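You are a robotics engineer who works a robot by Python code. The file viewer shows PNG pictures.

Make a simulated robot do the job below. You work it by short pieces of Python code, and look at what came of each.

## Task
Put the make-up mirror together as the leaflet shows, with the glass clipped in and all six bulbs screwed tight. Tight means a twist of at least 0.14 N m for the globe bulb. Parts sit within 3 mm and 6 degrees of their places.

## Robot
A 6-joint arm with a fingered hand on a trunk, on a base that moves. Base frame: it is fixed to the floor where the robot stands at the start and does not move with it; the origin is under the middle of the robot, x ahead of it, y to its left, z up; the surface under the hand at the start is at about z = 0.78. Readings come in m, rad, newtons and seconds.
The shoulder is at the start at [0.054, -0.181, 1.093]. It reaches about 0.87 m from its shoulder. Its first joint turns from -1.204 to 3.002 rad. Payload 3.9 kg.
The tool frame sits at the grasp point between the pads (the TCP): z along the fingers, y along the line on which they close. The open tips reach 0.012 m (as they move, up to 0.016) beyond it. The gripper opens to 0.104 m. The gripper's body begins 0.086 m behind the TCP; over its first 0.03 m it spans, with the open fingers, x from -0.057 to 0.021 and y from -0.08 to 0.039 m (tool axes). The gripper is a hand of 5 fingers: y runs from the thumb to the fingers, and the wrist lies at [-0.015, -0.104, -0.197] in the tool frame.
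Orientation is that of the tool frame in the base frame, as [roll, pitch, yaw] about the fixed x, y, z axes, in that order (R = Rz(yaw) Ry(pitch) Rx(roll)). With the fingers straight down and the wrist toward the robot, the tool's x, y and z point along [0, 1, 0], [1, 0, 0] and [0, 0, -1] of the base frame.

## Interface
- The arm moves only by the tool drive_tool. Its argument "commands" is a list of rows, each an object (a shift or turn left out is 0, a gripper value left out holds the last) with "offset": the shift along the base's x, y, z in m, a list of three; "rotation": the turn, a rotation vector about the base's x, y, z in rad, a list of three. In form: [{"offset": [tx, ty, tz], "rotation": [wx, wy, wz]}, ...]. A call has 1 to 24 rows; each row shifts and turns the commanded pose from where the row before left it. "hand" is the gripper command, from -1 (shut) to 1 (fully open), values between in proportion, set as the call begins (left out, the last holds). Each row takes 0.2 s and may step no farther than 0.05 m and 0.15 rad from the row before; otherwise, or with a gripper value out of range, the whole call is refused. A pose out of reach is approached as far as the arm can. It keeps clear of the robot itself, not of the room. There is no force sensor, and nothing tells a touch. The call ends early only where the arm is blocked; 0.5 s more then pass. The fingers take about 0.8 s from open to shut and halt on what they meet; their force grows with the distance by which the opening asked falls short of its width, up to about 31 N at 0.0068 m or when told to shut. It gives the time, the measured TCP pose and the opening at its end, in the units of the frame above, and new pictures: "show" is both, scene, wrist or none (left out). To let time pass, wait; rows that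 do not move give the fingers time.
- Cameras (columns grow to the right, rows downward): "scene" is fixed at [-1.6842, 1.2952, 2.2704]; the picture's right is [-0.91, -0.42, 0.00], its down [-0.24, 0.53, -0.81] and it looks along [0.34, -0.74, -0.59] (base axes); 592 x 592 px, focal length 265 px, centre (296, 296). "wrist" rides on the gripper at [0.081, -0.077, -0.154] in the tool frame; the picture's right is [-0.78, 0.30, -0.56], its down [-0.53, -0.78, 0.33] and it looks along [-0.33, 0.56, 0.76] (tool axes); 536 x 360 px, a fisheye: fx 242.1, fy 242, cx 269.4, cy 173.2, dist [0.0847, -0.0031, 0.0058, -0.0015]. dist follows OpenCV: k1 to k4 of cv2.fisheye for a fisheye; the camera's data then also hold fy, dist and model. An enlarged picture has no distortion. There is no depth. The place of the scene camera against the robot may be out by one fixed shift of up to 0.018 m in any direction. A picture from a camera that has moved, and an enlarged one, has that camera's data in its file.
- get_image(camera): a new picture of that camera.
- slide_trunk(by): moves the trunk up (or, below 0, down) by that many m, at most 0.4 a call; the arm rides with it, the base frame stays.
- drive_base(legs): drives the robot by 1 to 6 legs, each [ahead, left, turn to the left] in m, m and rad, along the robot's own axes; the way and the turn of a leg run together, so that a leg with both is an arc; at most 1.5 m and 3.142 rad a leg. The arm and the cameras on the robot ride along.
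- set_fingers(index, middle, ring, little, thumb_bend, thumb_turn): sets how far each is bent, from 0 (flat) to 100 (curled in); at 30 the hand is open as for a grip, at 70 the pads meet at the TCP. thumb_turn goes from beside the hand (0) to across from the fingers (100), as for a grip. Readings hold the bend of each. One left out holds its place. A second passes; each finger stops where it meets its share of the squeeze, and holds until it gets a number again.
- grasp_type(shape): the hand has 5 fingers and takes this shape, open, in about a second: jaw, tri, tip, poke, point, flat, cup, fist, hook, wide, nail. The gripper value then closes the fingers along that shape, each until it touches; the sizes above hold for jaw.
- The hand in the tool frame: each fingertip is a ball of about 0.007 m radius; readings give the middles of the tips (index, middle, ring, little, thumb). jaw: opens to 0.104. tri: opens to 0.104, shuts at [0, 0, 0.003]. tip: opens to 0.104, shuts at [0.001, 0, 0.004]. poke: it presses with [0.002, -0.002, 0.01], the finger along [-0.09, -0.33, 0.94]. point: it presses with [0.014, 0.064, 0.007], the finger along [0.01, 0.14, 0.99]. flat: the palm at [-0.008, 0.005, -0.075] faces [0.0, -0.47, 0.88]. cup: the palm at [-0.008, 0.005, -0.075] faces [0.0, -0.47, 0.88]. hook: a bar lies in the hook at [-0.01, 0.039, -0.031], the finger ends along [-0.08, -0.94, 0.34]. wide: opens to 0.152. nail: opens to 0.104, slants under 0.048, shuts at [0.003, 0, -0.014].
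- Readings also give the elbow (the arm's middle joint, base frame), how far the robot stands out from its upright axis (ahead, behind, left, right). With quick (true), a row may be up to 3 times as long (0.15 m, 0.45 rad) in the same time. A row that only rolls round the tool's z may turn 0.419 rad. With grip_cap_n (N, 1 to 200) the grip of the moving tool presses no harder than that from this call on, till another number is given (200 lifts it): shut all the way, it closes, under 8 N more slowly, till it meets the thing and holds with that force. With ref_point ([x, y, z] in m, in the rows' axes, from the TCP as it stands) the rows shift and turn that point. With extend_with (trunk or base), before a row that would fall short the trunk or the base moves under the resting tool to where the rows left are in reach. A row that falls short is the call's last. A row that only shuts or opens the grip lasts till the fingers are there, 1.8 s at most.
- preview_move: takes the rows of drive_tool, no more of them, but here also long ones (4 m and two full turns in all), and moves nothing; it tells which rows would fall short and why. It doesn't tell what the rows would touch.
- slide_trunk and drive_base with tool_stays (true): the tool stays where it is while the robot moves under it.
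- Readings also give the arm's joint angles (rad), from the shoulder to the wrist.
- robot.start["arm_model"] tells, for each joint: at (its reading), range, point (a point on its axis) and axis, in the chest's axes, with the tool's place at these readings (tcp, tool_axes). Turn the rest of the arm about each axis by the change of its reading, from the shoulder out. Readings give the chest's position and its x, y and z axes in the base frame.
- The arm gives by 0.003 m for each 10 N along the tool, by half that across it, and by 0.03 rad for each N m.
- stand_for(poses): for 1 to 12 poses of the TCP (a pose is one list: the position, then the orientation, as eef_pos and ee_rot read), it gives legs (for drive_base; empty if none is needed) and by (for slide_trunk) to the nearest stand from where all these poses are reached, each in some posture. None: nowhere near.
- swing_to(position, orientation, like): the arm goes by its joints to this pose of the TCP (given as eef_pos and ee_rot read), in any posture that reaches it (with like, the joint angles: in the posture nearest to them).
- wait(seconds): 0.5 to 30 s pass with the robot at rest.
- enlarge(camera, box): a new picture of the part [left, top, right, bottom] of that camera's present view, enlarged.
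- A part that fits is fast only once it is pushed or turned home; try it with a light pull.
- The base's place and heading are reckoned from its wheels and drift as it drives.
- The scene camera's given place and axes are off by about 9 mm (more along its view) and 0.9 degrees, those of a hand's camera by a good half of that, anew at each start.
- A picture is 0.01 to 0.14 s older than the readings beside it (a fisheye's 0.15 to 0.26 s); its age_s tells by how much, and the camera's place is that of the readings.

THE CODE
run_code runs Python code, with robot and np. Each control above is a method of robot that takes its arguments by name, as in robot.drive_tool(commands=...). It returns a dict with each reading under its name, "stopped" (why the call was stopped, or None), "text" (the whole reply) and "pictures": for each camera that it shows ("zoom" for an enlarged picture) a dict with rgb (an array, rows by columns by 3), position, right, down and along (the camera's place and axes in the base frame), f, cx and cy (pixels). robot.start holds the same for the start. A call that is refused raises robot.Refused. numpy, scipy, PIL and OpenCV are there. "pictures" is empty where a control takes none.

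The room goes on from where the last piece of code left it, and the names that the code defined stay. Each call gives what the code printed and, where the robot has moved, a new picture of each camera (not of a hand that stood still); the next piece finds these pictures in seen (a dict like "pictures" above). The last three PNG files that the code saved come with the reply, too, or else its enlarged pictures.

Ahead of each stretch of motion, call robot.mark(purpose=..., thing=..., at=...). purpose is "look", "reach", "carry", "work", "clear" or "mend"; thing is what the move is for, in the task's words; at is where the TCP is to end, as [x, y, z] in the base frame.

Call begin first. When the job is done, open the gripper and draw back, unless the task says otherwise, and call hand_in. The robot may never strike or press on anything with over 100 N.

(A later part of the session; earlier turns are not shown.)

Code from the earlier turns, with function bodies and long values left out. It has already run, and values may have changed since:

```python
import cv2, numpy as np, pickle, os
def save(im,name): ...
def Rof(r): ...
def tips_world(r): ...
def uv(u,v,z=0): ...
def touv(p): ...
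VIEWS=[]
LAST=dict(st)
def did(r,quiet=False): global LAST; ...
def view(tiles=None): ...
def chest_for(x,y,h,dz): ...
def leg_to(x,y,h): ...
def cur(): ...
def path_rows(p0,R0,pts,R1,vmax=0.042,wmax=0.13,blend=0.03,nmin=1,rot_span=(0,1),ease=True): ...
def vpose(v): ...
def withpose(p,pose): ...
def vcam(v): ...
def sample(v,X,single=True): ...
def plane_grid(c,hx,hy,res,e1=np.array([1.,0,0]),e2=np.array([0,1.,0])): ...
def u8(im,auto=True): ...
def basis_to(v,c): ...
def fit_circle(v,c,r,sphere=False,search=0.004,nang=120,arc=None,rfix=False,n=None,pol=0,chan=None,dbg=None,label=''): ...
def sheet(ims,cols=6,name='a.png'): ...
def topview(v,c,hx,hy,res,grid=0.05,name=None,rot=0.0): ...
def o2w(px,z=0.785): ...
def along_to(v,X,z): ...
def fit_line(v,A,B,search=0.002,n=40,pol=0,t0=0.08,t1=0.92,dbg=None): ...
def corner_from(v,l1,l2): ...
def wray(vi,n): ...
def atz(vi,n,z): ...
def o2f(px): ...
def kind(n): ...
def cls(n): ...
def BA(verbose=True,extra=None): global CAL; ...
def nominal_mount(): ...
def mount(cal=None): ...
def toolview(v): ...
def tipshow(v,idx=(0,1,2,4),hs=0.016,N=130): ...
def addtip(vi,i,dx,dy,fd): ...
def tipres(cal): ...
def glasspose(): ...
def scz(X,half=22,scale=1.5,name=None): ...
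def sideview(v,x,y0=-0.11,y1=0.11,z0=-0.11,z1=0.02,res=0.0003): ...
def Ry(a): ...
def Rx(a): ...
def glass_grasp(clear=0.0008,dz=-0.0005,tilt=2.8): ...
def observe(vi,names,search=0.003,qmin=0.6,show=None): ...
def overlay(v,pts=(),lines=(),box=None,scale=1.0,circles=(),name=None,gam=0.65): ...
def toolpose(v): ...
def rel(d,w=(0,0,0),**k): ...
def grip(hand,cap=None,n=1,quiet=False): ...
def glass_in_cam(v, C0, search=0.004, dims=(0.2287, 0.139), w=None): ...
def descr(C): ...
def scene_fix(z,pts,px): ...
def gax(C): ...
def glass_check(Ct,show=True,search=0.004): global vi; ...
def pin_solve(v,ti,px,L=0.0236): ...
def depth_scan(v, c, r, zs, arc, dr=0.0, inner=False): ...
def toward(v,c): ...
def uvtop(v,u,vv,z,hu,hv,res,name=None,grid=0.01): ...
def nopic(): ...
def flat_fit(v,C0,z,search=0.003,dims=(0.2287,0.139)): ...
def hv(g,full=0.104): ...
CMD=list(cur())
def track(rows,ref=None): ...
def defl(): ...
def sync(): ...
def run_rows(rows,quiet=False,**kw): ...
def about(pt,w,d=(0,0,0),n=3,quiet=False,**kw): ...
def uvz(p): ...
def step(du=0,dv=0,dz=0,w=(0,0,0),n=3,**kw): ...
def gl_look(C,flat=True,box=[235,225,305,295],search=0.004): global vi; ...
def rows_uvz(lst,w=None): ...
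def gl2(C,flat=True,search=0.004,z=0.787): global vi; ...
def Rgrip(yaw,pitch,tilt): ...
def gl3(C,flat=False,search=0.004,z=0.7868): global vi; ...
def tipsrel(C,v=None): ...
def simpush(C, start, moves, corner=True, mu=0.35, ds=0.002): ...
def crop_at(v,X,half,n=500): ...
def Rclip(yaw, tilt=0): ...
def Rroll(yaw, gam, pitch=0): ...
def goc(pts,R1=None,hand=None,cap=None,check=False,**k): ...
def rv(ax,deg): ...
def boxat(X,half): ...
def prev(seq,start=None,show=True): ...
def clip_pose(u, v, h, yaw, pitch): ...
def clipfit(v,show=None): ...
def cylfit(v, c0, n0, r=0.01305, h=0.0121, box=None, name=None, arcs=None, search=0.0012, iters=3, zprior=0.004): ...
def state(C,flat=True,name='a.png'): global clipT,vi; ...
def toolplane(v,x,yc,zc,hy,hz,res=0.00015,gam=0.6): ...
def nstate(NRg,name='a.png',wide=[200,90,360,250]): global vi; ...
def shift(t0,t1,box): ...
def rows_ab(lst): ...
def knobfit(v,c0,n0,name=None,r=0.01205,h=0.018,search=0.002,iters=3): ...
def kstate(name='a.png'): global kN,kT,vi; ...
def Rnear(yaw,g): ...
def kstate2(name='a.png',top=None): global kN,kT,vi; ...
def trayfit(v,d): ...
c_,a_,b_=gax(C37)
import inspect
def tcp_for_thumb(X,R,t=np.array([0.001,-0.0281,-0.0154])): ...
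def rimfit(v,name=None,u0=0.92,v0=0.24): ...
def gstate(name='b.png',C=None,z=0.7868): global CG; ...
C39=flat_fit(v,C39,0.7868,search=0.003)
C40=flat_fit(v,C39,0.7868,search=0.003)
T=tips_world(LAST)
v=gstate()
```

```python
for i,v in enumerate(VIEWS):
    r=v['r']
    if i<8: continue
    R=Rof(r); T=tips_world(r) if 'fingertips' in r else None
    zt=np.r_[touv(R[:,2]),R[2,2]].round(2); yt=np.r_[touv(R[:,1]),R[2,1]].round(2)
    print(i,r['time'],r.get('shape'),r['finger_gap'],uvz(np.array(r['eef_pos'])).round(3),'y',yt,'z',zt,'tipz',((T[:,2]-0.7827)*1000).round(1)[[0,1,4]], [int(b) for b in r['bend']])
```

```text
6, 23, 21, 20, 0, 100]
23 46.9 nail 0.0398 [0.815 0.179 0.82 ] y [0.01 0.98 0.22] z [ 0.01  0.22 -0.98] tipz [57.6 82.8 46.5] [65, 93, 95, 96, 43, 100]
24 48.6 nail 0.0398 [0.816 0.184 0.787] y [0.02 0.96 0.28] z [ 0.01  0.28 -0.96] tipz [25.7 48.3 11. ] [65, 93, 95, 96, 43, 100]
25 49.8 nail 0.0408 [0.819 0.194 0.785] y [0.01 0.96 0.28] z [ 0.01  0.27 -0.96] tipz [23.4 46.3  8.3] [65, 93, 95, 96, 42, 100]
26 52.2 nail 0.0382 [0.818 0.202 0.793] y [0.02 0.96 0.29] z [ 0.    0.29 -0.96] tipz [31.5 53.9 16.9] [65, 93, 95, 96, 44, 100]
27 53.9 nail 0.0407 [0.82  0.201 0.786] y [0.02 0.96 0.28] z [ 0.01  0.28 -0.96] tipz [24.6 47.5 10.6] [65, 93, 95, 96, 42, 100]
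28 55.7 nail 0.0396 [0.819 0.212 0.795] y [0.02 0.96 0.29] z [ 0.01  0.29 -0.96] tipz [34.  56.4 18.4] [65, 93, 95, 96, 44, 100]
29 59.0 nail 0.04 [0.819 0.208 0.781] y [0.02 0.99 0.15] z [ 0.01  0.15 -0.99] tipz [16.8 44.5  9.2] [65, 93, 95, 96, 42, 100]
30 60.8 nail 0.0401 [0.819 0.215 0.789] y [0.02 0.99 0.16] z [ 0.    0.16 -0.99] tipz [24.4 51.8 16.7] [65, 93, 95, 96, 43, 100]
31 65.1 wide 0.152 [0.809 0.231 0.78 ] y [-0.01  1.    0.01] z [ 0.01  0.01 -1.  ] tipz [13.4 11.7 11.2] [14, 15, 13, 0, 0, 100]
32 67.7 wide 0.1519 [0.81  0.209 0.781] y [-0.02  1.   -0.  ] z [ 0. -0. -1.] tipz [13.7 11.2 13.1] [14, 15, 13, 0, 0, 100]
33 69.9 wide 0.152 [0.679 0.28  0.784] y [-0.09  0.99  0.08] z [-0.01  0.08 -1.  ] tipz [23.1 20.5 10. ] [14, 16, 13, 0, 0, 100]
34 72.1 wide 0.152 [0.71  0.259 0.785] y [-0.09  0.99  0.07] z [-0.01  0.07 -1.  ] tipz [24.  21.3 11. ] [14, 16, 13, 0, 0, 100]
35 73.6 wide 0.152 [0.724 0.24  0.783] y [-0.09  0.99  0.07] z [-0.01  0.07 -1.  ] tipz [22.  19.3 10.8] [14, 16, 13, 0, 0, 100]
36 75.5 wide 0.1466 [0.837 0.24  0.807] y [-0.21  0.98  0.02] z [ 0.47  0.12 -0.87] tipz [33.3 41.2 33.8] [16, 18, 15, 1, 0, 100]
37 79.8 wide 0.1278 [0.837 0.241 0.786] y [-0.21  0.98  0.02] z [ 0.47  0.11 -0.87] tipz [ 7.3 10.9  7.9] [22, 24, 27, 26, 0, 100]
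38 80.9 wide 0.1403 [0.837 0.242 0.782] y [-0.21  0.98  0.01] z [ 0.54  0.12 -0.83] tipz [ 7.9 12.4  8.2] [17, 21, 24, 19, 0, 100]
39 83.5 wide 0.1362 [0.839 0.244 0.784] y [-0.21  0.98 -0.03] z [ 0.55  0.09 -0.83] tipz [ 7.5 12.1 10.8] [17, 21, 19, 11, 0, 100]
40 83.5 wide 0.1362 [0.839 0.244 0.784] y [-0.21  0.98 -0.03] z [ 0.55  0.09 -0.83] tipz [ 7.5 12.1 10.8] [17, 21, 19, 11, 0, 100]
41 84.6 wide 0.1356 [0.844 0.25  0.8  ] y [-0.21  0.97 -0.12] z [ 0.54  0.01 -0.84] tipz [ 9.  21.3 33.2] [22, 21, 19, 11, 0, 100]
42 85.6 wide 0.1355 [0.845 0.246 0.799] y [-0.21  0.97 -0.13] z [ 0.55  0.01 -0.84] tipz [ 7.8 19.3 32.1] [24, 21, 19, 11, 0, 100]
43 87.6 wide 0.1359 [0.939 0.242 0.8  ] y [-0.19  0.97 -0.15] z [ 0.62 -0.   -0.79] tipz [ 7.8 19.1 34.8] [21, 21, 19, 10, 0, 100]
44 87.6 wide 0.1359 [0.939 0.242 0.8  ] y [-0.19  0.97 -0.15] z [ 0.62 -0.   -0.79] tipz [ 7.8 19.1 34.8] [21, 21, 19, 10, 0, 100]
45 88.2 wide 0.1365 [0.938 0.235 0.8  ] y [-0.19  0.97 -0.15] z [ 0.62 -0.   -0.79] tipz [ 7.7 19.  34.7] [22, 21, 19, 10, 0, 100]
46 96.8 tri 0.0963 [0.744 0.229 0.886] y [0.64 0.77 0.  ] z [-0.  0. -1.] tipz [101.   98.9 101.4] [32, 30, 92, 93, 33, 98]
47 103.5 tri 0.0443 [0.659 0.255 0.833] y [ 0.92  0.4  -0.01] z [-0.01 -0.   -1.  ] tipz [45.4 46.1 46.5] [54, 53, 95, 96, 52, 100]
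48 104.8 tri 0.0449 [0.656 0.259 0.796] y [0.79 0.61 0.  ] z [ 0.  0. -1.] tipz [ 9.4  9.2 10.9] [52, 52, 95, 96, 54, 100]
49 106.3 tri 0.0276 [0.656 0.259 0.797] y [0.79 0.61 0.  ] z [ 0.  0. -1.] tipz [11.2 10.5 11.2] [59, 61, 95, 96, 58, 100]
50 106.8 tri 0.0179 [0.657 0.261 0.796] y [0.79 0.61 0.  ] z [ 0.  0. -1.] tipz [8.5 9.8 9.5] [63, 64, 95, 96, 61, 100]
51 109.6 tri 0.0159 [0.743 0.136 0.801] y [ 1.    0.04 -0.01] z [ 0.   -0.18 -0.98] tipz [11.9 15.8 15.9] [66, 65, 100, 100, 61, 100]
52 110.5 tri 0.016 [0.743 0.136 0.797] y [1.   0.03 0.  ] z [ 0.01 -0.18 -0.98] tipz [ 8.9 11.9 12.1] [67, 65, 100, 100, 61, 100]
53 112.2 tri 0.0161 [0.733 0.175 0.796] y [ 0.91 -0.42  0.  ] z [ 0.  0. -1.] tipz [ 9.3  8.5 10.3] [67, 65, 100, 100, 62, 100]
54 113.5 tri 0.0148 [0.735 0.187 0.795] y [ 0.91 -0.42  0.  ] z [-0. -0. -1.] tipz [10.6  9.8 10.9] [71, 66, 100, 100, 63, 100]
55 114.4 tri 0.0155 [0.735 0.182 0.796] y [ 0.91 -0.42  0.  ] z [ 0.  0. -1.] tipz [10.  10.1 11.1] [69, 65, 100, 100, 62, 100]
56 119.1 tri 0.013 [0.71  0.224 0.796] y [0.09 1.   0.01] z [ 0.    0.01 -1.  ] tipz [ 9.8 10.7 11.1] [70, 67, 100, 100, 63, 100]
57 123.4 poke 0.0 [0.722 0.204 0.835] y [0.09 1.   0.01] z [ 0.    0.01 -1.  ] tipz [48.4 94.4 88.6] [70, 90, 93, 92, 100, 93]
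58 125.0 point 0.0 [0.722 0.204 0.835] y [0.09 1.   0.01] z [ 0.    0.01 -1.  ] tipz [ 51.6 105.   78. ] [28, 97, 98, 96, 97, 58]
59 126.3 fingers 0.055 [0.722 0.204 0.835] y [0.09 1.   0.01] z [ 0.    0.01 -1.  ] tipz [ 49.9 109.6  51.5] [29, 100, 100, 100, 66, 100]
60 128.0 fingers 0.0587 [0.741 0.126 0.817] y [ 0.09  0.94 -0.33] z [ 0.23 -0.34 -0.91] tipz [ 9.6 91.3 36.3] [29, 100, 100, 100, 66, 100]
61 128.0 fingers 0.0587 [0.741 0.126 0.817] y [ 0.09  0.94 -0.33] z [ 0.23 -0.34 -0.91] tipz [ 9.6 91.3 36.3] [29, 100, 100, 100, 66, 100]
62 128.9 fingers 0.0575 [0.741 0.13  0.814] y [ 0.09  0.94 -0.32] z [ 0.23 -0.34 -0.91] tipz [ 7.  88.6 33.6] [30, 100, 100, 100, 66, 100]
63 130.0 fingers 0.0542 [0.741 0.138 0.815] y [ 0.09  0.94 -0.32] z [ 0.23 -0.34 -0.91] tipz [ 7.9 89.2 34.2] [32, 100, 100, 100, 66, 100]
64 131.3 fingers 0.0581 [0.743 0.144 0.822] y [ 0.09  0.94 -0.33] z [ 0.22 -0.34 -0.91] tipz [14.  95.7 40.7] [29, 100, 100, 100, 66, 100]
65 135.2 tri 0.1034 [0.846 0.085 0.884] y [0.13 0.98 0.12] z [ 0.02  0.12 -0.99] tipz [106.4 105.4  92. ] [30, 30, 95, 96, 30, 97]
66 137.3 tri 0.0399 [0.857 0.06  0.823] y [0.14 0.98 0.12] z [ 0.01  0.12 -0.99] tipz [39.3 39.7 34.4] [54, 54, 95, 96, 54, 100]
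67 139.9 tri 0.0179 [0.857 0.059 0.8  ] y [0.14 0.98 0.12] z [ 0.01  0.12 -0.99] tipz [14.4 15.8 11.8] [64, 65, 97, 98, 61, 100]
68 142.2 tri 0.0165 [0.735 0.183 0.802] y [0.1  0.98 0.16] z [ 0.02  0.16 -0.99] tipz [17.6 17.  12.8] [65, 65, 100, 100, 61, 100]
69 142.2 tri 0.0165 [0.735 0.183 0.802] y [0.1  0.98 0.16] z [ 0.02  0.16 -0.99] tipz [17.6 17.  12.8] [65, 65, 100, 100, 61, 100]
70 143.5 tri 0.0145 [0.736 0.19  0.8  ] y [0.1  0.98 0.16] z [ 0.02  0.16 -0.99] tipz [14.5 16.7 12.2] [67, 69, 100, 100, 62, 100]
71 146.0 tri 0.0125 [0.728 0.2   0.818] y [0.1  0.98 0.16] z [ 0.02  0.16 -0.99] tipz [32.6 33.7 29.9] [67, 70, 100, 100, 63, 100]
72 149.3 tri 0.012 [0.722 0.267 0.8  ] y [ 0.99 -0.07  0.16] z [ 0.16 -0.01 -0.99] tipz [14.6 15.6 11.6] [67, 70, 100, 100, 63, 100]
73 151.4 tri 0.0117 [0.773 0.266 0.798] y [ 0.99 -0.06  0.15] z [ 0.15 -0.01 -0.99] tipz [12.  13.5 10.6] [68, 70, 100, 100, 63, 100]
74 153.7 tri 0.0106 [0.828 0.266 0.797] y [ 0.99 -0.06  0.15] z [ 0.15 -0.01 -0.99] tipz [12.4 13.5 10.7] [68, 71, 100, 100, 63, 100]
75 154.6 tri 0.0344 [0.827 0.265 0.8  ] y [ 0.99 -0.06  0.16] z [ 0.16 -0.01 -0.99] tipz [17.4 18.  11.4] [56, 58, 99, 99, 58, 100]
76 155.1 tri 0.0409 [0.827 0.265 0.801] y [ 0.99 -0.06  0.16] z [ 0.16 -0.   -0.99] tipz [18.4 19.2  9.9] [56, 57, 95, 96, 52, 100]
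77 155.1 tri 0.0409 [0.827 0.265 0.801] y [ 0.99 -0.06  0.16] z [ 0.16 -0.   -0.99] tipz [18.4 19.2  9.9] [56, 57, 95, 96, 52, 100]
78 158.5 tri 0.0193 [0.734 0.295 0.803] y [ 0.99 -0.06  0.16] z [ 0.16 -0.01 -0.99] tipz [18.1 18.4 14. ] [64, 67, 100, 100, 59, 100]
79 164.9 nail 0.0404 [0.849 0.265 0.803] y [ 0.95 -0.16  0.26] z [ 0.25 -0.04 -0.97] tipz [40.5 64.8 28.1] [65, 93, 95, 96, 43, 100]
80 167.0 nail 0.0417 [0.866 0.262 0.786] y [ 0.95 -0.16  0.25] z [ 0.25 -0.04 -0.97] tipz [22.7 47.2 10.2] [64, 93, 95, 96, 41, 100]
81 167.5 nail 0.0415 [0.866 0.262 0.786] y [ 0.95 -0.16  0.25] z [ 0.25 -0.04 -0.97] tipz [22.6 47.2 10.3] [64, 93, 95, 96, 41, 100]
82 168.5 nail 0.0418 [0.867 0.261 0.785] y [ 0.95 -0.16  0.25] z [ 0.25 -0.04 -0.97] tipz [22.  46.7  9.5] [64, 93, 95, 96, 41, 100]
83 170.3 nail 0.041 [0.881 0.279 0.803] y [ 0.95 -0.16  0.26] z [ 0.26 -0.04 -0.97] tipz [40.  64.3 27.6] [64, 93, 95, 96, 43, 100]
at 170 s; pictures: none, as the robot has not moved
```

```python
for i,v in enumerate(VIEWS[:23]):
    r=v['r']
    if i<8: continue
    R=Rof(r); T=tips_world(r)
    zt=np.r_[touv(R[:,2]),R[2,2]].round(2); yt=np.r_[touv(R[:,1]),R[2,1]].round(2)
    print(i,r['time'],r.get('shape'),r['finger_gap'],uvz(np.array(r['eef_pos'])).round(3),'y',yt,'z',zt,'tipz',((T[:,2]-0.7827)*1000).round(1)[[0,1,4]])
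def lab(i):
    im=u8(VIEWS[i]['cam']['rgb'].astype(float)**0.7*5.5).copy(); cv2.putText(im,str(i),(5,20),0,0.7,(255,255,0),2); return im
sheet([lab(i) for i in (10,13,16,19,21,22)],cols=2,name='a.png')
sheet([lab(i) for i in (38,39,41,42,43,45)],cols=2,name='b.png')
sheet([lab(i) for i in (63,64,70,71,73,74)],cols=2,name='c.png')
```

```text
8 14.0 wide 0.1518 [0.81  0.19  0.783] y [ 0.01  1.   -0.04] z [-0.   -0.04 -1.  ] tipz [12.   9.6 18.8]
9 15.2 wide 0.1438 [0.81  0.19  0.785] y [ 0.01  1.   -0.04] z [ 0.   -0.04 -1.  ] tipz [ 9.   9.2 15.8]
10 16.5 wide 0.1399 [0.809 0.189 0.795] y [ 0.01  1.   -0.04] z [ 0.   -0.04 -1.  ] tipz [17.1 16.5 21.6]
11 18.7 fingers 0.1445 [0.809 0.189 0.795] y [ 0.01  1.   -0.04] z [ 0.   -0.04 -1.  ] tipz [22.7 21.1 24.1]
12 20.0 fingers 0.1447 [0.798 0.183 0.785] y [ 0.02  1.   -0.04] z [ 0.   -0.04 -1.  ] tipz [13.  11.1 14.1]
13 21.6 fingers 0.1401 [0.798 0.183 0.784] y [ 0.03  1.   -0.06] z [ 0.01 -0.06 -1.  ] tipz [12.   9.7 14. ]
14 23.1 fingers 0.1232 [0.798 0.185 0.797] y [ 0.02  1.   -0.05] z [ 0.   -0.05 -1.  ] tipz [24.1 23.  19.3]
15 25.4 fingers 0.1355 [0.799 0.183 0.794] y [ 0.03  0.99 -0.1 ] z [ 0.   -0.1  -0.99] tipz [14.7 14.8 27.6]
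16 26.8 wide 0.1516 [0.799 0.183 0.794] y [ 0.03  0.99 -0.1 ] z [ 0.   -0.1  -0.99] tipz [17.1 15.6 34.4]
17 28.3 wide 0.1516 [0.81  0.194 0.796] y [-0.  1. -0.] z [ 0. -0. -1.] tipz [27.2 25.7 28.4]
18 32.7 wide 0.1356 [0.811 0.193 0.791] y [0.   1.   0.09] z [-0.    0.09 -1.  ] tipz [23.8 20.9  9. ]
19 33.5 wide 0.1346 [0.813 0.193 0.792] y [-0.    1.    0.09] z [-0.    0.09 -1.  ] tipz [25.4 22.9 10.2]
20 35.0 wide 0.1208 [0.811 0.194 0.802] y [-0.  1. -0.] z [-0. -0. -1.] tipz [21.7 20.  20. ]
21 37.0 wide 0.1506 [0.812 0.192 0.795] y [-0.01  1.   -0.04] z [-0.   -0.04 -1.  ] tipz [23.3 22.3 30.7]
22 42.7 wide 0.1296 [0.81  0.232 0.793] y [0.   0.99 0.1 ] z [ 0.    0.1  -0.99] tipz [21.4 22.8  9.3]
at 170 s; pictures: a.png, b.png, c.png
```

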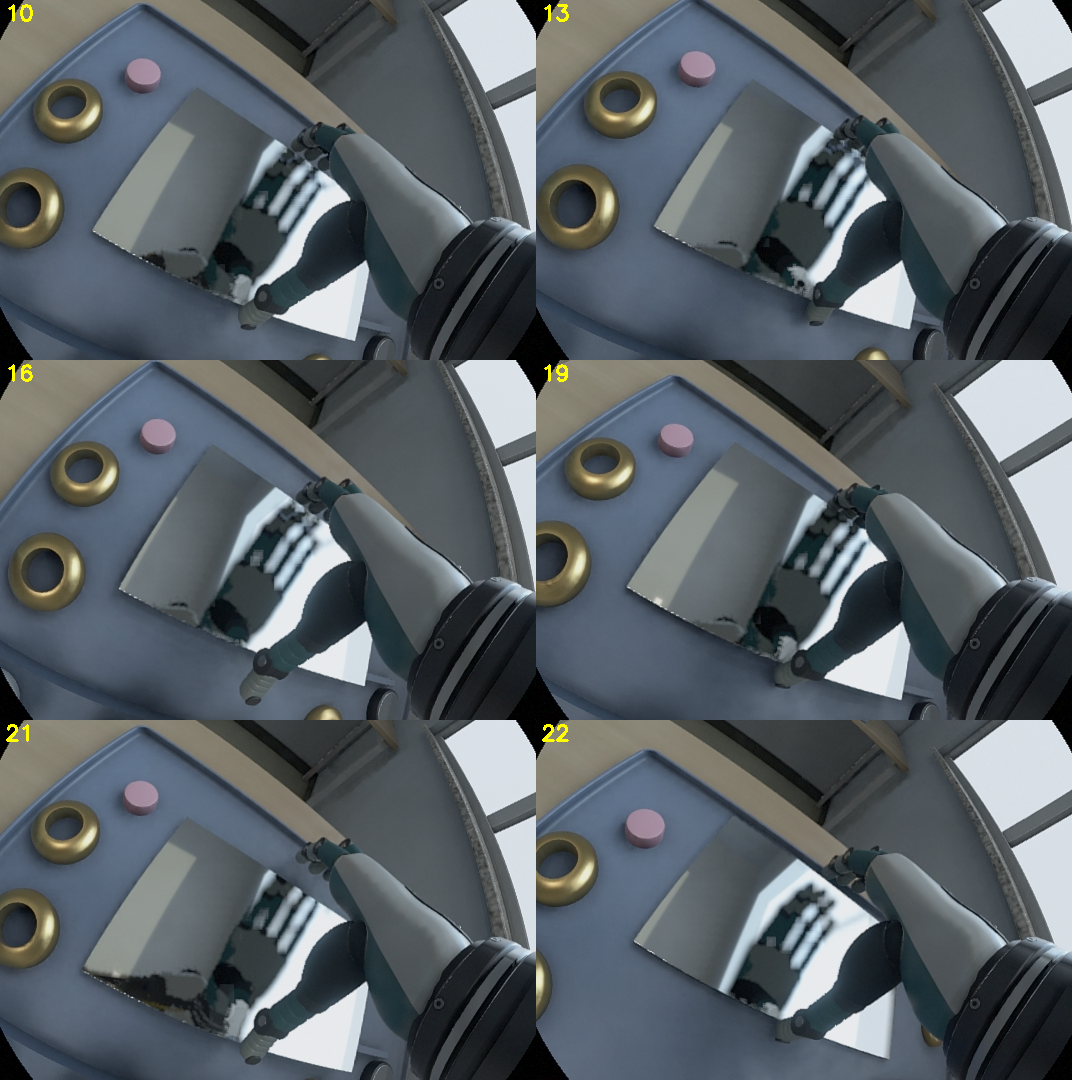

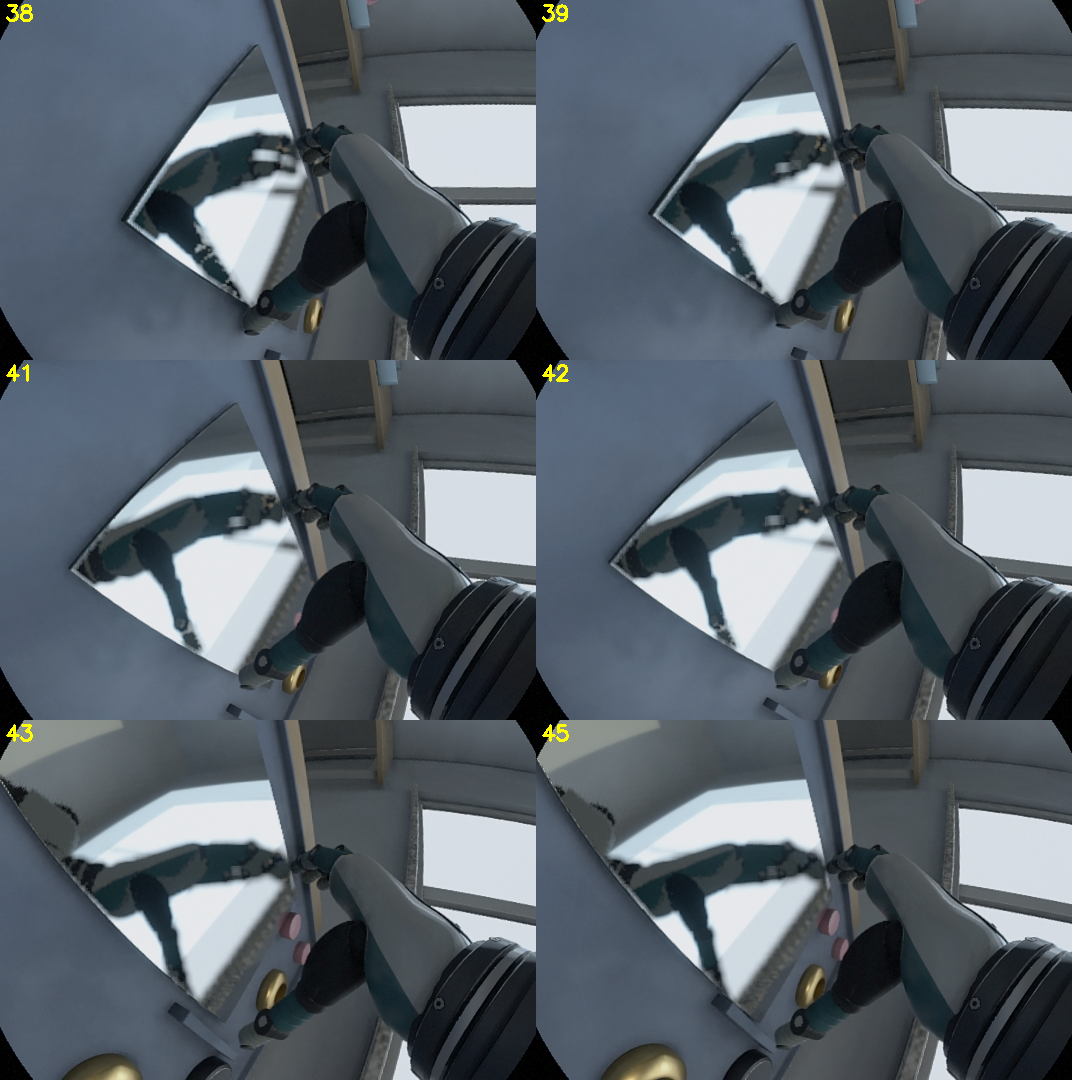

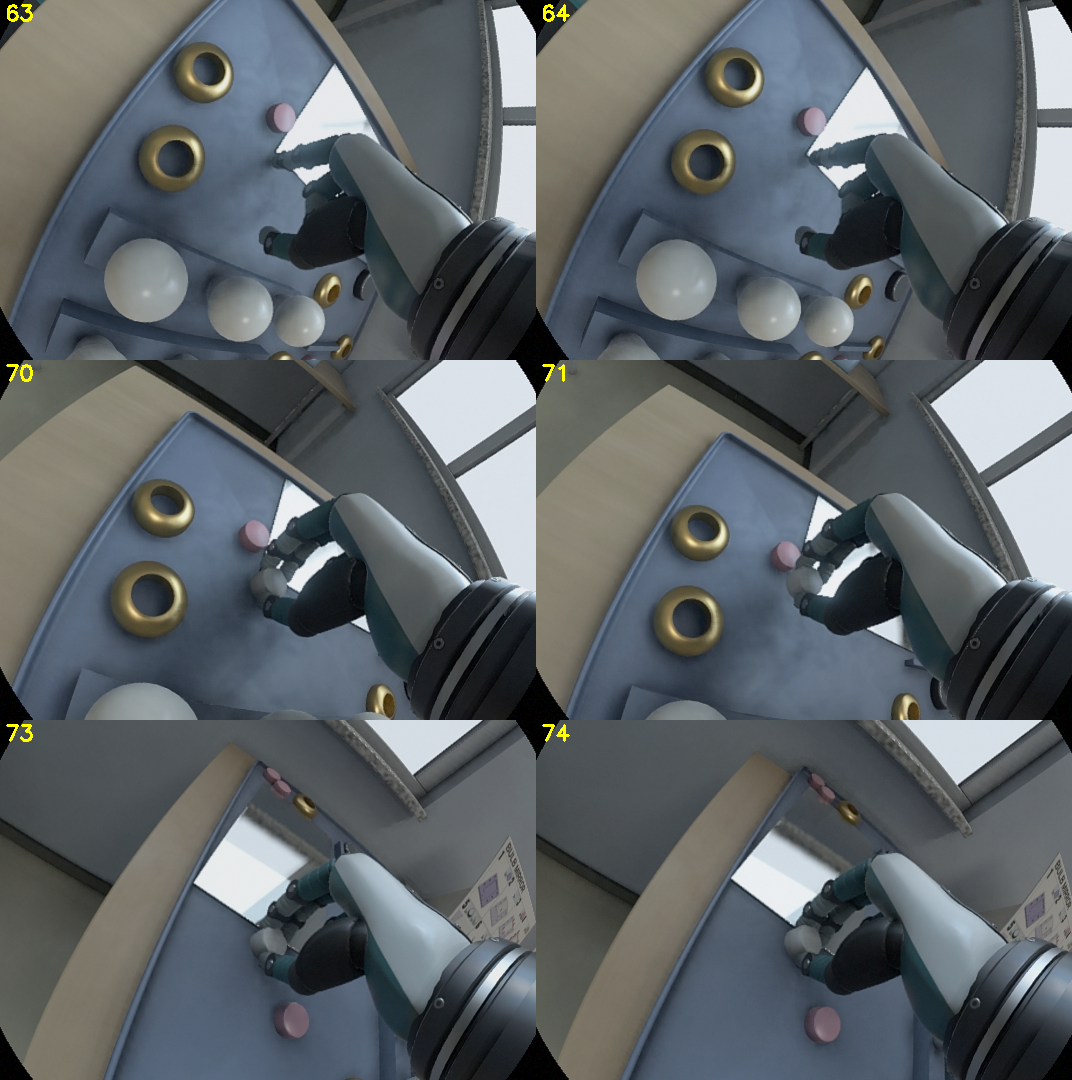

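```python
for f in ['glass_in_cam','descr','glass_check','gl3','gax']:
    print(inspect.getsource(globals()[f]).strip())
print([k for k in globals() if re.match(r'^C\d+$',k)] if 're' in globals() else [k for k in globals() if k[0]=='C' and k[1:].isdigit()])
for k in sorted([k for k in globals() if k[0]=='C' and k[1:].isdigit()],key=lambda s:int(s[1:])):
    c=np.array(globals()[k])
    if c.shape==(4,3): print(k,np.array([uvz(x) for x in c]).round(4).tolist())
```

```text
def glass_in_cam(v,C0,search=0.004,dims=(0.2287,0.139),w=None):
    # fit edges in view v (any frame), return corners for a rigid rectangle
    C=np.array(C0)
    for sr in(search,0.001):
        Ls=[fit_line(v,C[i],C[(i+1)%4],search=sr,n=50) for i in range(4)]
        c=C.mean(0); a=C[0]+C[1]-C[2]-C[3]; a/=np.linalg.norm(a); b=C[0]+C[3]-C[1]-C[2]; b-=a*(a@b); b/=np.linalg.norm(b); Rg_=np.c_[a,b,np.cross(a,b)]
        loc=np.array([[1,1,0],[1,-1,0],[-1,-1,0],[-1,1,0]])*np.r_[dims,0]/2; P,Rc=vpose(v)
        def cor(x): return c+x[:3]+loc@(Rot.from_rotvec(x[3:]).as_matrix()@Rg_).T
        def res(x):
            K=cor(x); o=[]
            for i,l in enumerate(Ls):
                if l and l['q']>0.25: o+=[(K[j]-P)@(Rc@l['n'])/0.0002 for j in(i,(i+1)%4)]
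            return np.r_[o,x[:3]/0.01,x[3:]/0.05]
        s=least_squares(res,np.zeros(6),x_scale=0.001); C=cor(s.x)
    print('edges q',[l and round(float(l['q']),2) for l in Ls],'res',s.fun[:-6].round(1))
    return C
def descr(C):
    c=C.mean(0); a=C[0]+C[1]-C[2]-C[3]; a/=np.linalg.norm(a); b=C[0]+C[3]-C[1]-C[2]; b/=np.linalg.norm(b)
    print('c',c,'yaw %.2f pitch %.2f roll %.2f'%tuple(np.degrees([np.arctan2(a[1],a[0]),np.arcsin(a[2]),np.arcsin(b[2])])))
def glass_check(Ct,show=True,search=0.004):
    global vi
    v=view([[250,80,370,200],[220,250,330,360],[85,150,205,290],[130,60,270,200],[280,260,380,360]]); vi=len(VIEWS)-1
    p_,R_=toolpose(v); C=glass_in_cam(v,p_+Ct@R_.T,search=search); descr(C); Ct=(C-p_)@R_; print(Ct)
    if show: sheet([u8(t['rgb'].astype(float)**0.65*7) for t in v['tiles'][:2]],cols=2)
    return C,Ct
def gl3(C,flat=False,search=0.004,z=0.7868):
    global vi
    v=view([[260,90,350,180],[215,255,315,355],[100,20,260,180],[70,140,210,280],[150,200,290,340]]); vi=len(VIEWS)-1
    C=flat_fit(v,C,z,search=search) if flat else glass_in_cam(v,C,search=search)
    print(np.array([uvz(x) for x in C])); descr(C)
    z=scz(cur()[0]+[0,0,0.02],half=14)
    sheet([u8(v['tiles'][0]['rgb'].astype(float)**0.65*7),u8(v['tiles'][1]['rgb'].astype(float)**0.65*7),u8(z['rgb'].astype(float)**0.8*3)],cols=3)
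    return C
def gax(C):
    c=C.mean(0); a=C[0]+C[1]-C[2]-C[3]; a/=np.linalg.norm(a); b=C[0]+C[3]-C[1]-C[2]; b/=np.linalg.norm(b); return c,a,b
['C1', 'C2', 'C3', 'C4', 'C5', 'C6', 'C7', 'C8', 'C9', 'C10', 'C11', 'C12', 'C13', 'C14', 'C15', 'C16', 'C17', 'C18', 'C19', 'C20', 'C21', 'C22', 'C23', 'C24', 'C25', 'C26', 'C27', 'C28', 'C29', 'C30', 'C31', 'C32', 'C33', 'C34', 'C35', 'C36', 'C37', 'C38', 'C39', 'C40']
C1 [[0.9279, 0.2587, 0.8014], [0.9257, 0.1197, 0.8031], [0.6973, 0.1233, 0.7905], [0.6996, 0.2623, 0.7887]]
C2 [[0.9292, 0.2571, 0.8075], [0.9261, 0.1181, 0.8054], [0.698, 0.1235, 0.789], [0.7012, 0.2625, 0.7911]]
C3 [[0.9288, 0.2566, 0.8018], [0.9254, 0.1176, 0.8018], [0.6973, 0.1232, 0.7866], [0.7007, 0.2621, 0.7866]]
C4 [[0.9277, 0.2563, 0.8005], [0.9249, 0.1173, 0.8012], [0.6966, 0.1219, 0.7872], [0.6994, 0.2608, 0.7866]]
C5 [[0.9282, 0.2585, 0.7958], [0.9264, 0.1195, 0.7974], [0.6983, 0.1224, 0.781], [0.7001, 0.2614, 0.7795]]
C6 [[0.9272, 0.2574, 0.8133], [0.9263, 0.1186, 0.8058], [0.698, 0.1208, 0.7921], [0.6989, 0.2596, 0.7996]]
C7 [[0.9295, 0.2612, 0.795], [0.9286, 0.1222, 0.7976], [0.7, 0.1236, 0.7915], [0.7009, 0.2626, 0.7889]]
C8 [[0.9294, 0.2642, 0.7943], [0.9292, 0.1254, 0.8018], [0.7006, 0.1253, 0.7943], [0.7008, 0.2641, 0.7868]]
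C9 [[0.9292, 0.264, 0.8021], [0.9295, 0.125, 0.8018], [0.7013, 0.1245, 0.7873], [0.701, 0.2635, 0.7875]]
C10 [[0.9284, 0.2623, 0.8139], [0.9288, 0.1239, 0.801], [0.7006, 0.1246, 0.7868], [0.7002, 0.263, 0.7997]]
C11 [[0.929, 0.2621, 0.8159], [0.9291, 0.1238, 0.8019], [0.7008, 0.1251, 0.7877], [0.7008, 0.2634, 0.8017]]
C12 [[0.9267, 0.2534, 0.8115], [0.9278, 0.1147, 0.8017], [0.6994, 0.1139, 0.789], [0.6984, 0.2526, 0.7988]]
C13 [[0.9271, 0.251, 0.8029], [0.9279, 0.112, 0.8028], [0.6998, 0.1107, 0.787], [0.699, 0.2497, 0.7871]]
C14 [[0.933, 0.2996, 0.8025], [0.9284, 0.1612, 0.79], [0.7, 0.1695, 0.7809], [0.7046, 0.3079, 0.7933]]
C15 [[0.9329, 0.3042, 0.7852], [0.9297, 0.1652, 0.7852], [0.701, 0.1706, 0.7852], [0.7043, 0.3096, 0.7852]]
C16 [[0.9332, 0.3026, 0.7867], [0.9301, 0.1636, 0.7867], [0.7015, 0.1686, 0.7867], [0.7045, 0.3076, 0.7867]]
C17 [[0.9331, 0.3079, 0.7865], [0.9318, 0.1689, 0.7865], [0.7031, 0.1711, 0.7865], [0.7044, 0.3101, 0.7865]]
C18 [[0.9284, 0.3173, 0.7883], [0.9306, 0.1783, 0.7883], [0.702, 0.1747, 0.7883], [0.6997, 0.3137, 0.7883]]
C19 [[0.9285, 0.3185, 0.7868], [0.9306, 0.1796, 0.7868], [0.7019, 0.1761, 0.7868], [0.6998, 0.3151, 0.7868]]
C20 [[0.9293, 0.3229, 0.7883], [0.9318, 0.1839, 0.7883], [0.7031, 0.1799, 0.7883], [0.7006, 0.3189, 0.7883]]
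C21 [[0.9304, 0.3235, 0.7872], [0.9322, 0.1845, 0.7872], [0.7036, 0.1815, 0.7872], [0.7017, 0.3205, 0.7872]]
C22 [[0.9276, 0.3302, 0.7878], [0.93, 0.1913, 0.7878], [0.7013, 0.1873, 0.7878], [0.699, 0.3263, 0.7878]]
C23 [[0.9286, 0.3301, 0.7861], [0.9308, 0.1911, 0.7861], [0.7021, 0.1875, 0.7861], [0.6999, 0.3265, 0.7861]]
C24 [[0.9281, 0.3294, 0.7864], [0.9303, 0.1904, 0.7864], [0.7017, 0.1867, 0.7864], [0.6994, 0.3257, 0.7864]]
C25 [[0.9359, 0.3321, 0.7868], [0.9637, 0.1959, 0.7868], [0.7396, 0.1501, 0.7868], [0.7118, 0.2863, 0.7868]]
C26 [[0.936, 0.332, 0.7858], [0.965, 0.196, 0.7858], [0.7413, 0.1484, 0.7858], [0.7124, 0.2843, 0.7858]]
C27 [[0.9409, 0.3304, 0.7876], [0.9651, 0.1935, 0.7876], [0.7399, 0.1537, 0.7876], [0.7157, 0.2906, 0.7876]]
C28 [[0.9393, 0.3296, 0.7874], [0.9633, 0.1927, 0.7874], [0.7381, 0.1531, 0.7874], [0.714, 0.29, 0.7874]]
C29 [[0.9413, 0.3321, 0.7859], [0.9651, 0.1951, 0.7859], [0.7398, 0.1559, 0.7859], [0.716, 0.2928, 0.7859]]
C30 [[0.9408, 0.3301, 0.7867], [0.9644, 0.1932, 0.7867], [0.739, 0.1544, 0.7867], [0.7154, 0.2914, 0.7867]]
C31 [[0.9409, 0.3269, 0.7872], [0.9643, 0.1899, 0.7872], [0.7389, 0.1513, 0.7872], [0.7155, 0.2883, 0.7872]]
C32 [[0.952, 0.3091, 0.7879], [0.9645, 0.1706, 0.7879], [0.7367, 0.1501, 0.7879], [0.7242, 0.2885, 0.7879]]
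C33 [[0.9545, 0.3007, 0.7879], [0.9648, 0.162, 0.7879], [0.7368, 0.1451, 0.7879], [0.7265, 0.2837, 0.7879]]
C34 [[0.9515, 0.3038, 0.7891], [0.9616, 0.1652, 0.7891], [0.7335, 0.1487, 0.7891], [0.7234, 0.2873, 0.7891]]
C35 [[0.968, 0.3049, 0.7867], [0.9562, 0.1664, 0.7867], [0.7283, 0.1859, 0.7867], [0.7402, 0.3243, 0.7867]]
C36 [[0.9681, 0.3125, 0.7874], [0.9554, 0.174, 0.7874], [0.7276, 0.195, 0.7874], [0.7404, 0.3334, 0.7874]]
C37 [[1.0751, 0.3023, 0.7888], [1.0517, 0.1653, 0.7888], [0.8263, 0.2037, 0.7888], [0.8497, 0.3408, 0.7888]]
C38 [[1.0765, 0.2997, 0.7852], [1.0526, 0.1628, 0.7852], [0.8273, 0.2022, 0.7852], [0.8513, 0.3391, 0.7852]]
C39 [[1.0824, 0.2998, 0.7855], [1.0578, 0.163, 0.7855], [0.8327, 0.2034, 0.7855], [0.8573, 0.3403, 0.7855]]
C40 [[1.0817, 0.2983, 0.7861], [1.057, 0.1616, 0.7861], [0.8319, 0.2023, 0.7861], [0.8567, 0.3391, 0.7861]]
at 170 s; pictures: none, as the robot has not moved
```

```python
Rk=Rnear(-8,9)
K0=uv(0.740,0.294,0.8007)
def tcp_on(K,R,z,t=np.array([0.0,-0.003])):
    p=np.array(K)-R[:,:2]@t; p[2]=z; return p
pa=tcp_on(K0,Rk,0.836)
robot.mark(purpose='mend',thing='dimmer knob (as a pusher for the glass)',at=[float(x) for x in tcp_on(K0,Rk,0.8005)])
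if prev([(CMD[0]+[0,0,0.03],CMD[1]),(pa,Rk),(tcp_on(K0,Rk,0.8),Rk)]):
    goc([CMD[0]+[0,0,0.03]-a_*0.02,pa],Rk)
    did(robot.grasp_type(shape='tri'))
    goc([pa-[0,0,0.012]],hand=hv(0.038),nmin=4)
    v=view([[190,170,320,300]])
    f=fit_circle(v,K0,0.01205,search=0.007); print(uvz(f['c']),f['r'],f['q'])
    save(u8(uvtop(v,0.76,0.27,0.8007,0.06,0.06,0.0002,grid=0.01).astype(float)*1.3),'a.png')
    print(np.array([uvz(t) for t in tips_world(LAST)]).round(4))
```

```text
every row is in reach
t 171.9 stop None pos [0.6746, 0.4271, 0.8351] rot [2.985, -0.002, 1.625] gap 0.041 q [0.304, -0.084, 0.0, 1.524, -0.75, -1.342, 0.997] base [0.1529, 0.135, 1.041] elbow [0.3515, 0.1726, 0.9409]
  n 5
  defl uvz mm [-0.3 -0.5 -0.9] rot [0.002  0.0002 0.0053]
t 172.8 stop None pos [0.6748, 0.4273, 0.8351] rot [2.987, -0.002, 1.625] gap 0.0964 q [0.305, -0.082, 0.0, 1.522, -0.75, -1.342, 0.997] base [0.1529, 0.135, 1.041] elbow [0.3515, 0.1726, 0.9409]
t 174.1 stop None pos [0.6747, 0.4263, 0.8242] rot [2.987, -0.002, 1.625] gap 0.0391 q [0.297, -0.08, 0.0, 1.492, -0.754, -1.312, 1.023] base [0.1529, 0.135, 1.041] elbow [0.3519, 0.1714, 0.9394]
  n 4
  defl uvz mm [-0.3 -1.3  0.2] rot [0.0023 0.0022 0.0053]
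[0.7381 0.2943 0.8007] 0.012085415729722973 0.8333333333333334
[[0.7706 0.2967 0.8253]
 [0.767  0.2792 0.8248]
 [0.7238 0.2696 0.8781]
 [0.7205 0.2591 0.8845]
 [0.7219 0.2955 0.819 ]]
at 174 s; pictures: scene, wrist, a.png
```

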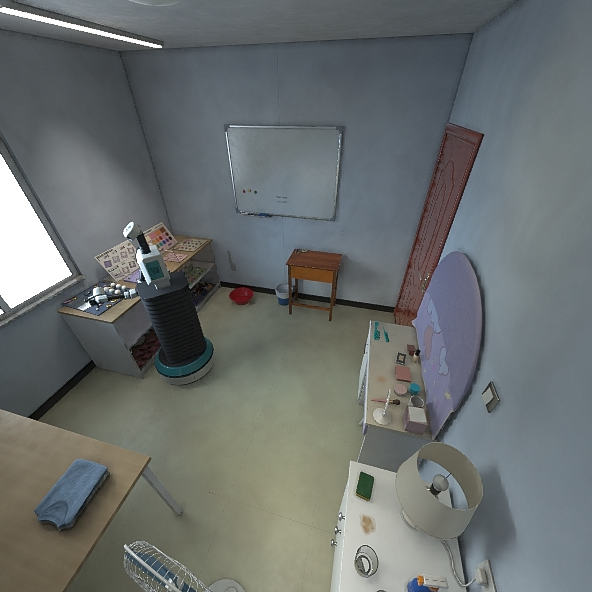

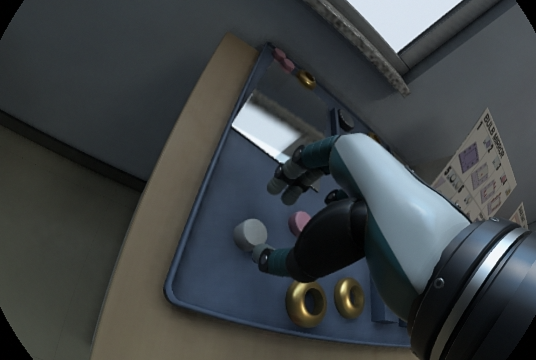

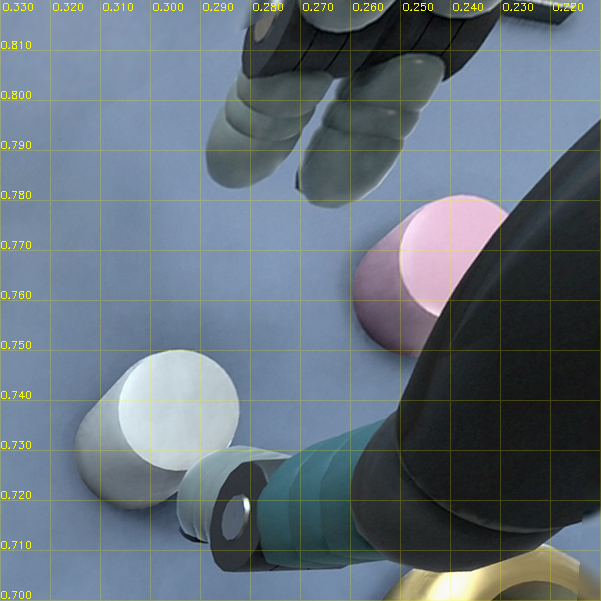

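```python
T=tips_world(LAST); mid=(T[4]+(T[0]+T[1])/2)/2; d=f['c']-mid; d[2]=0; print(LAST['fingertips'],touv(d))
p1=CMD[0]+d; p2=p1.copy(); p2[2]=0.8003
goc([p1-[0,0,0.006],p2],blend=0.005)
grip(hv(0.013),200,n=3)
v=view([[200,160,330,290]])
p_,R_=toolpose(v); c,n,q=knobfit(v,f['c'],np.array([0,0,1.]),name='a.png',search=0.003); kT=(c-p_)@R_; kN=n@R_
print(np.array([uvz(t) for t in tips_world(LAST)]).round(4))
```

```text
[[0.0081, 0.027, 0.0031], [-0.0097, 0.0257, 0.0034], [-0.0249, -0.0071, -0.0557], [-0.0358, -0.008, -0.0623], [0.0004, -0.0215, 0.0019]] [-0.0073  0.0026]
t 174.8 stop None pos [0.6664, 0.4284, 0.8002] rot [2.985, 0.001, 1.62] gap 0.0368 q [0.274, -0.096, 0.0, 1.44, -0.785, -1.26, 1.077] base [0.1529, 0.135, 1.041] elbow [0.3438, 0.1654, 0.9384]
  n 1
  defl uvz mm [-0.8 -0.2 -0.1] rot [-0.0009  0.0006  0.0003]
t 176.1 stop None pos [0.6663, 0.4288, 0.8] rot [2.987, -0.003, 1.622] gap 0.0195 q [0.274, -0.096, 0.0, 1.44, -0.785, -1.26, 1.077] base [0.1529, 0.135, 1.041] elbow [0.3438, 0.1654, 0.9384]
  tips [[0.008, 0.0178, 0.0029], [-0.0083, 0.0165, 0.0031], [-0.025, -0.0072, -0.0641], [-0.0363, -0.0065, -0.0681], [0.0001, -0.0145, 0.0014]] [63.0, 63.0, 100.0, 100.0, 62.0, 100.0]
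knob top in tool [ 0.1  1.9 -2.4] axis [ 0.005  0.143 -0.99 ] q 0.57 world [0.7372 0.2946 0.8038] [-0.011  0.005  1.   ]
[[0.7538 0.3018 0.7999]
 [0.7503 0.2858 0.7995]
 [0.7146 0.2737 0.8622]
 [0.7131 0.2625 0.8662]
 [0.7209 0.2984 0.7964]]
at 176 s; pictures: scene, wrist, a.png
```

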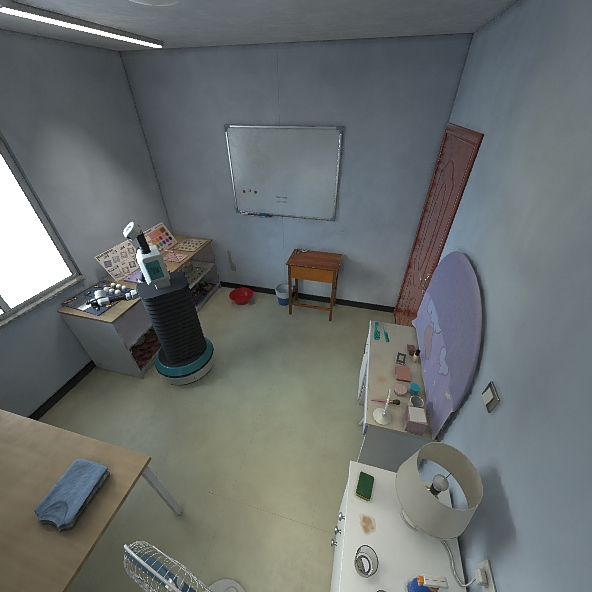

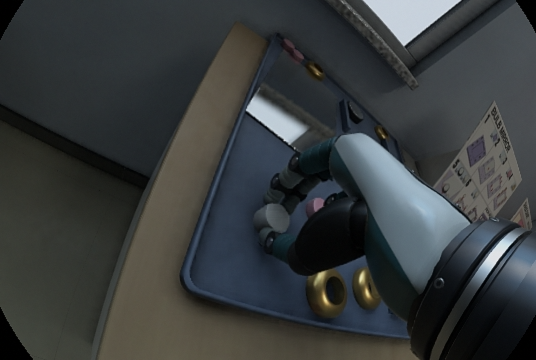

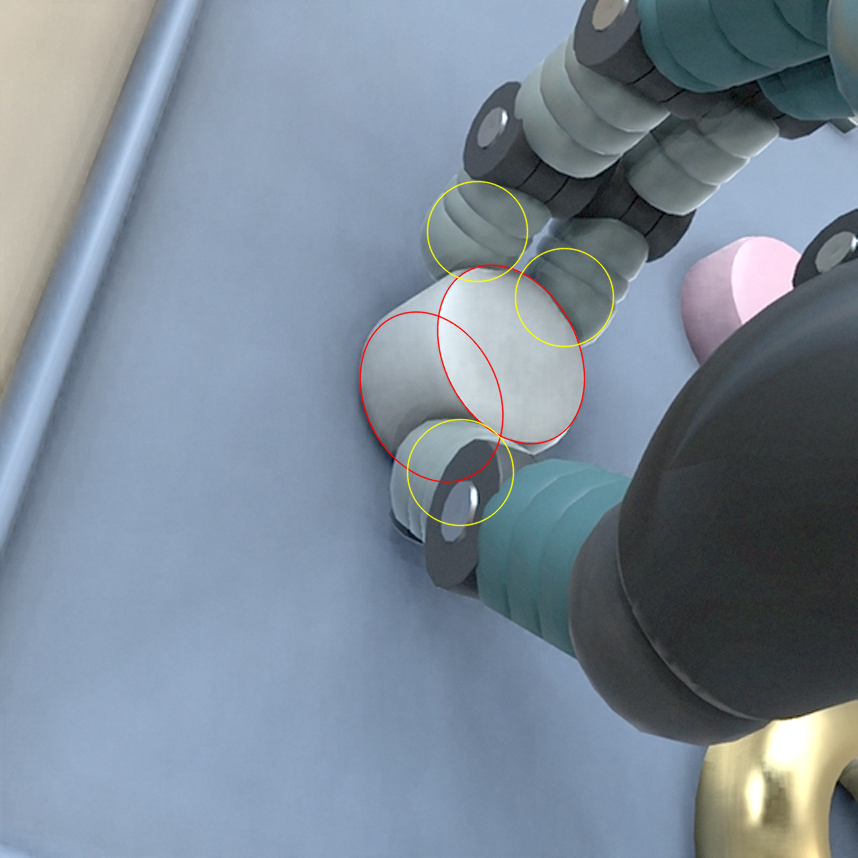

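```python
E=C40[2]+b_*0.064
p_,R_=toolpose(VIEWS[-1]); kc=p_+R_@kT
d=E-a_*(0.01205+0.004)-kc; d[2]=-0.002
robot.mark(purpose='work',thing='glass (pushed by the knob against the far stop)',at=[float(x) for x in CMD[0]+d+a_*0.011])
rows=path_rows(*CMD,[CMD[0]+d],CMD[1])+rows_ab([(4,0,0),(4,0,0),(3,0,0),(0,0,0)])
run_rows(rows); defl()
def kst(name='a.png'):
    global kT,kN
    v=view([[150,130,275,255],[200,40,325,165],[225,175,315,265]])
    p_,R_=toolpose(v); c,n,q=knobfit(v,p_+R_@kT,R_@kN,name=name,search=0.003)
    if q>0.45: kT=(c-p_)@R_; kN=n@R_
    print('tilt top-forward deg %.1f lateral %.1f bottom z mm %.1f'%(np.degrees(np.arcsin(n@a_)),np.degrees(np.arcsin(n@b_)),(c[2]-0.018*n[2]-0.7827)*1000),'gap',LAST['finger_gap'],np.array(LAST['fingertips'])[[0,1,4]].tolist())
    rimfit(v,'b.png'); return v
v=kst()
```

```text
t 178.1 stop None pos [0.7657, 0.4194, 0.7983] rot [2.996, -0.004, 1.625] gap 0.0184 q [0.424, 0.12, 0.0, 1.22, -0.564, -1.176, 1.075] base [0.1527, 0.135, 1.041] elbow [0.4304, 0.1701, 0.9565]
  defl uvz mm [-5.4  0.7  0. ] rot [0.0055 0.0108 0.0054]
knob top in tool [ 0.2 -0.9 -2.9] axis [-0.015  0.147 -0.989] q 0.51 world [0.8305 0.2678 0.8005] [-0.001 -0.019  1.   ]
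tilt top-forward deg 0.1 lateral -1.1 bottom z mm -0.2 gap 0.0184 [[0.0092, 0.0138, 0.0031], [-0.009, 0.0136, 0.003], [-0.0006, -0.0174, 0.0018]]
at 178 s; pictures: scene, wrist, a.png, b.png
```

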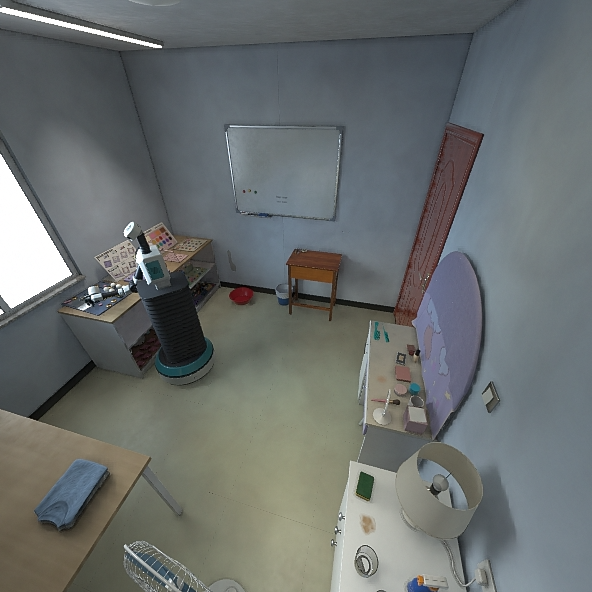

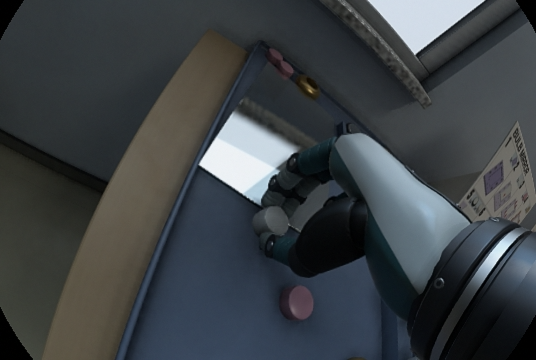

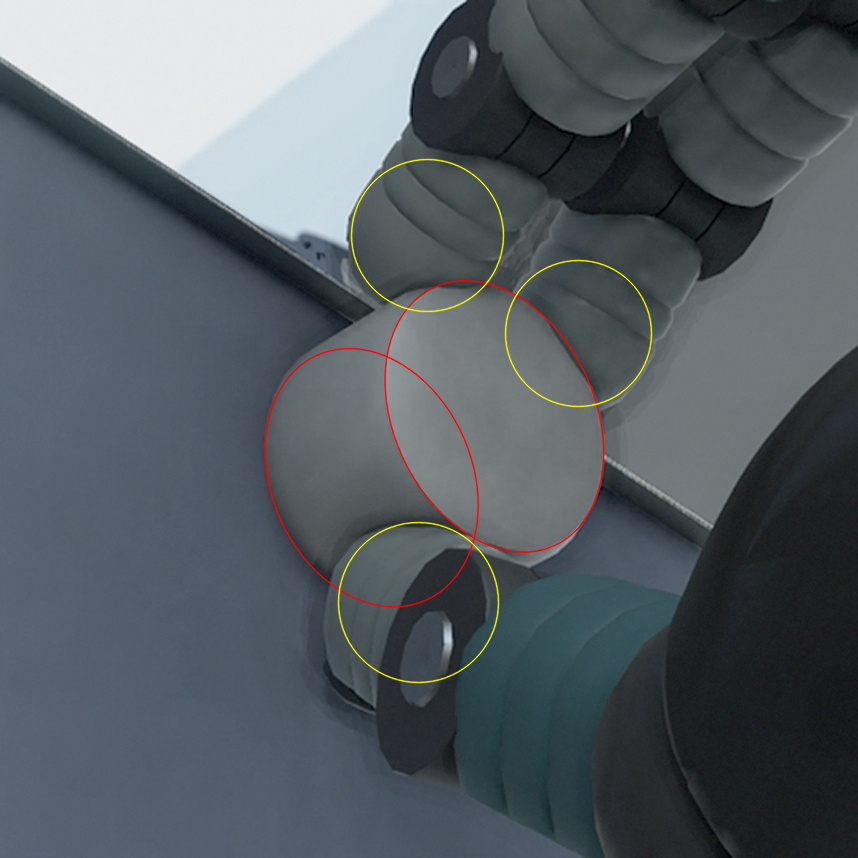

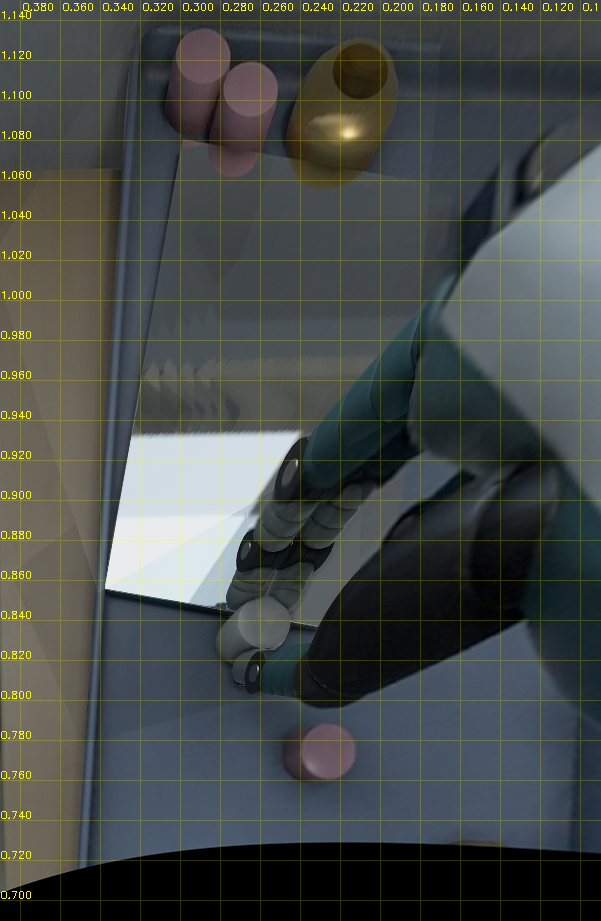

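```python
run_rows(rows_ab([(0.5,0,1.5),(0.5,0,1.5),(0.3,0,1.5),(0,0,0)])); defl()
v=kst()
sheet([u8(VIEWS[-2]['tiles'][0]['rgb'].astype(float)**0.7*5),u8(v['tiles'][0]['rgb'].astype(float)**0.7*5)],cols=2,name='c.png')
```

```text
t 179.4 stop None pos [0.767, 0.4198, 0.7986] rot [3.0, 0.001, 1.624] gap 0.0179 q [0.424, 0.12, 0.0, 1.222, -0.562, -1.182, 1.07] base [0.1529, 0.1349, 1.041] elbow [0.4304, 0.1701, 0.9565]
  defl uvz mm [-5.3  1.  -4.2] rot [0.0011 0.0155 0.0043]
knob top in tool [ 0.2 -1.4 -3.2] axis [-0.001  0.161 -0.987] q 0.45 world [0.8315 0.2676 0.8014] [ 0.019 -0.005  1.   ]
tilt top-forward deg 1.1 lateral -0.1 bottom z mm 0.7 gap 0.0179 [[0.0092, 0.0138, 0.0031], [-0.01, 0.0129, 0.0023], [-0.0003, -0.0186, 0.0014]]
at 179 s; pictures: scene, wrist, a.png, b.png, c.png
```

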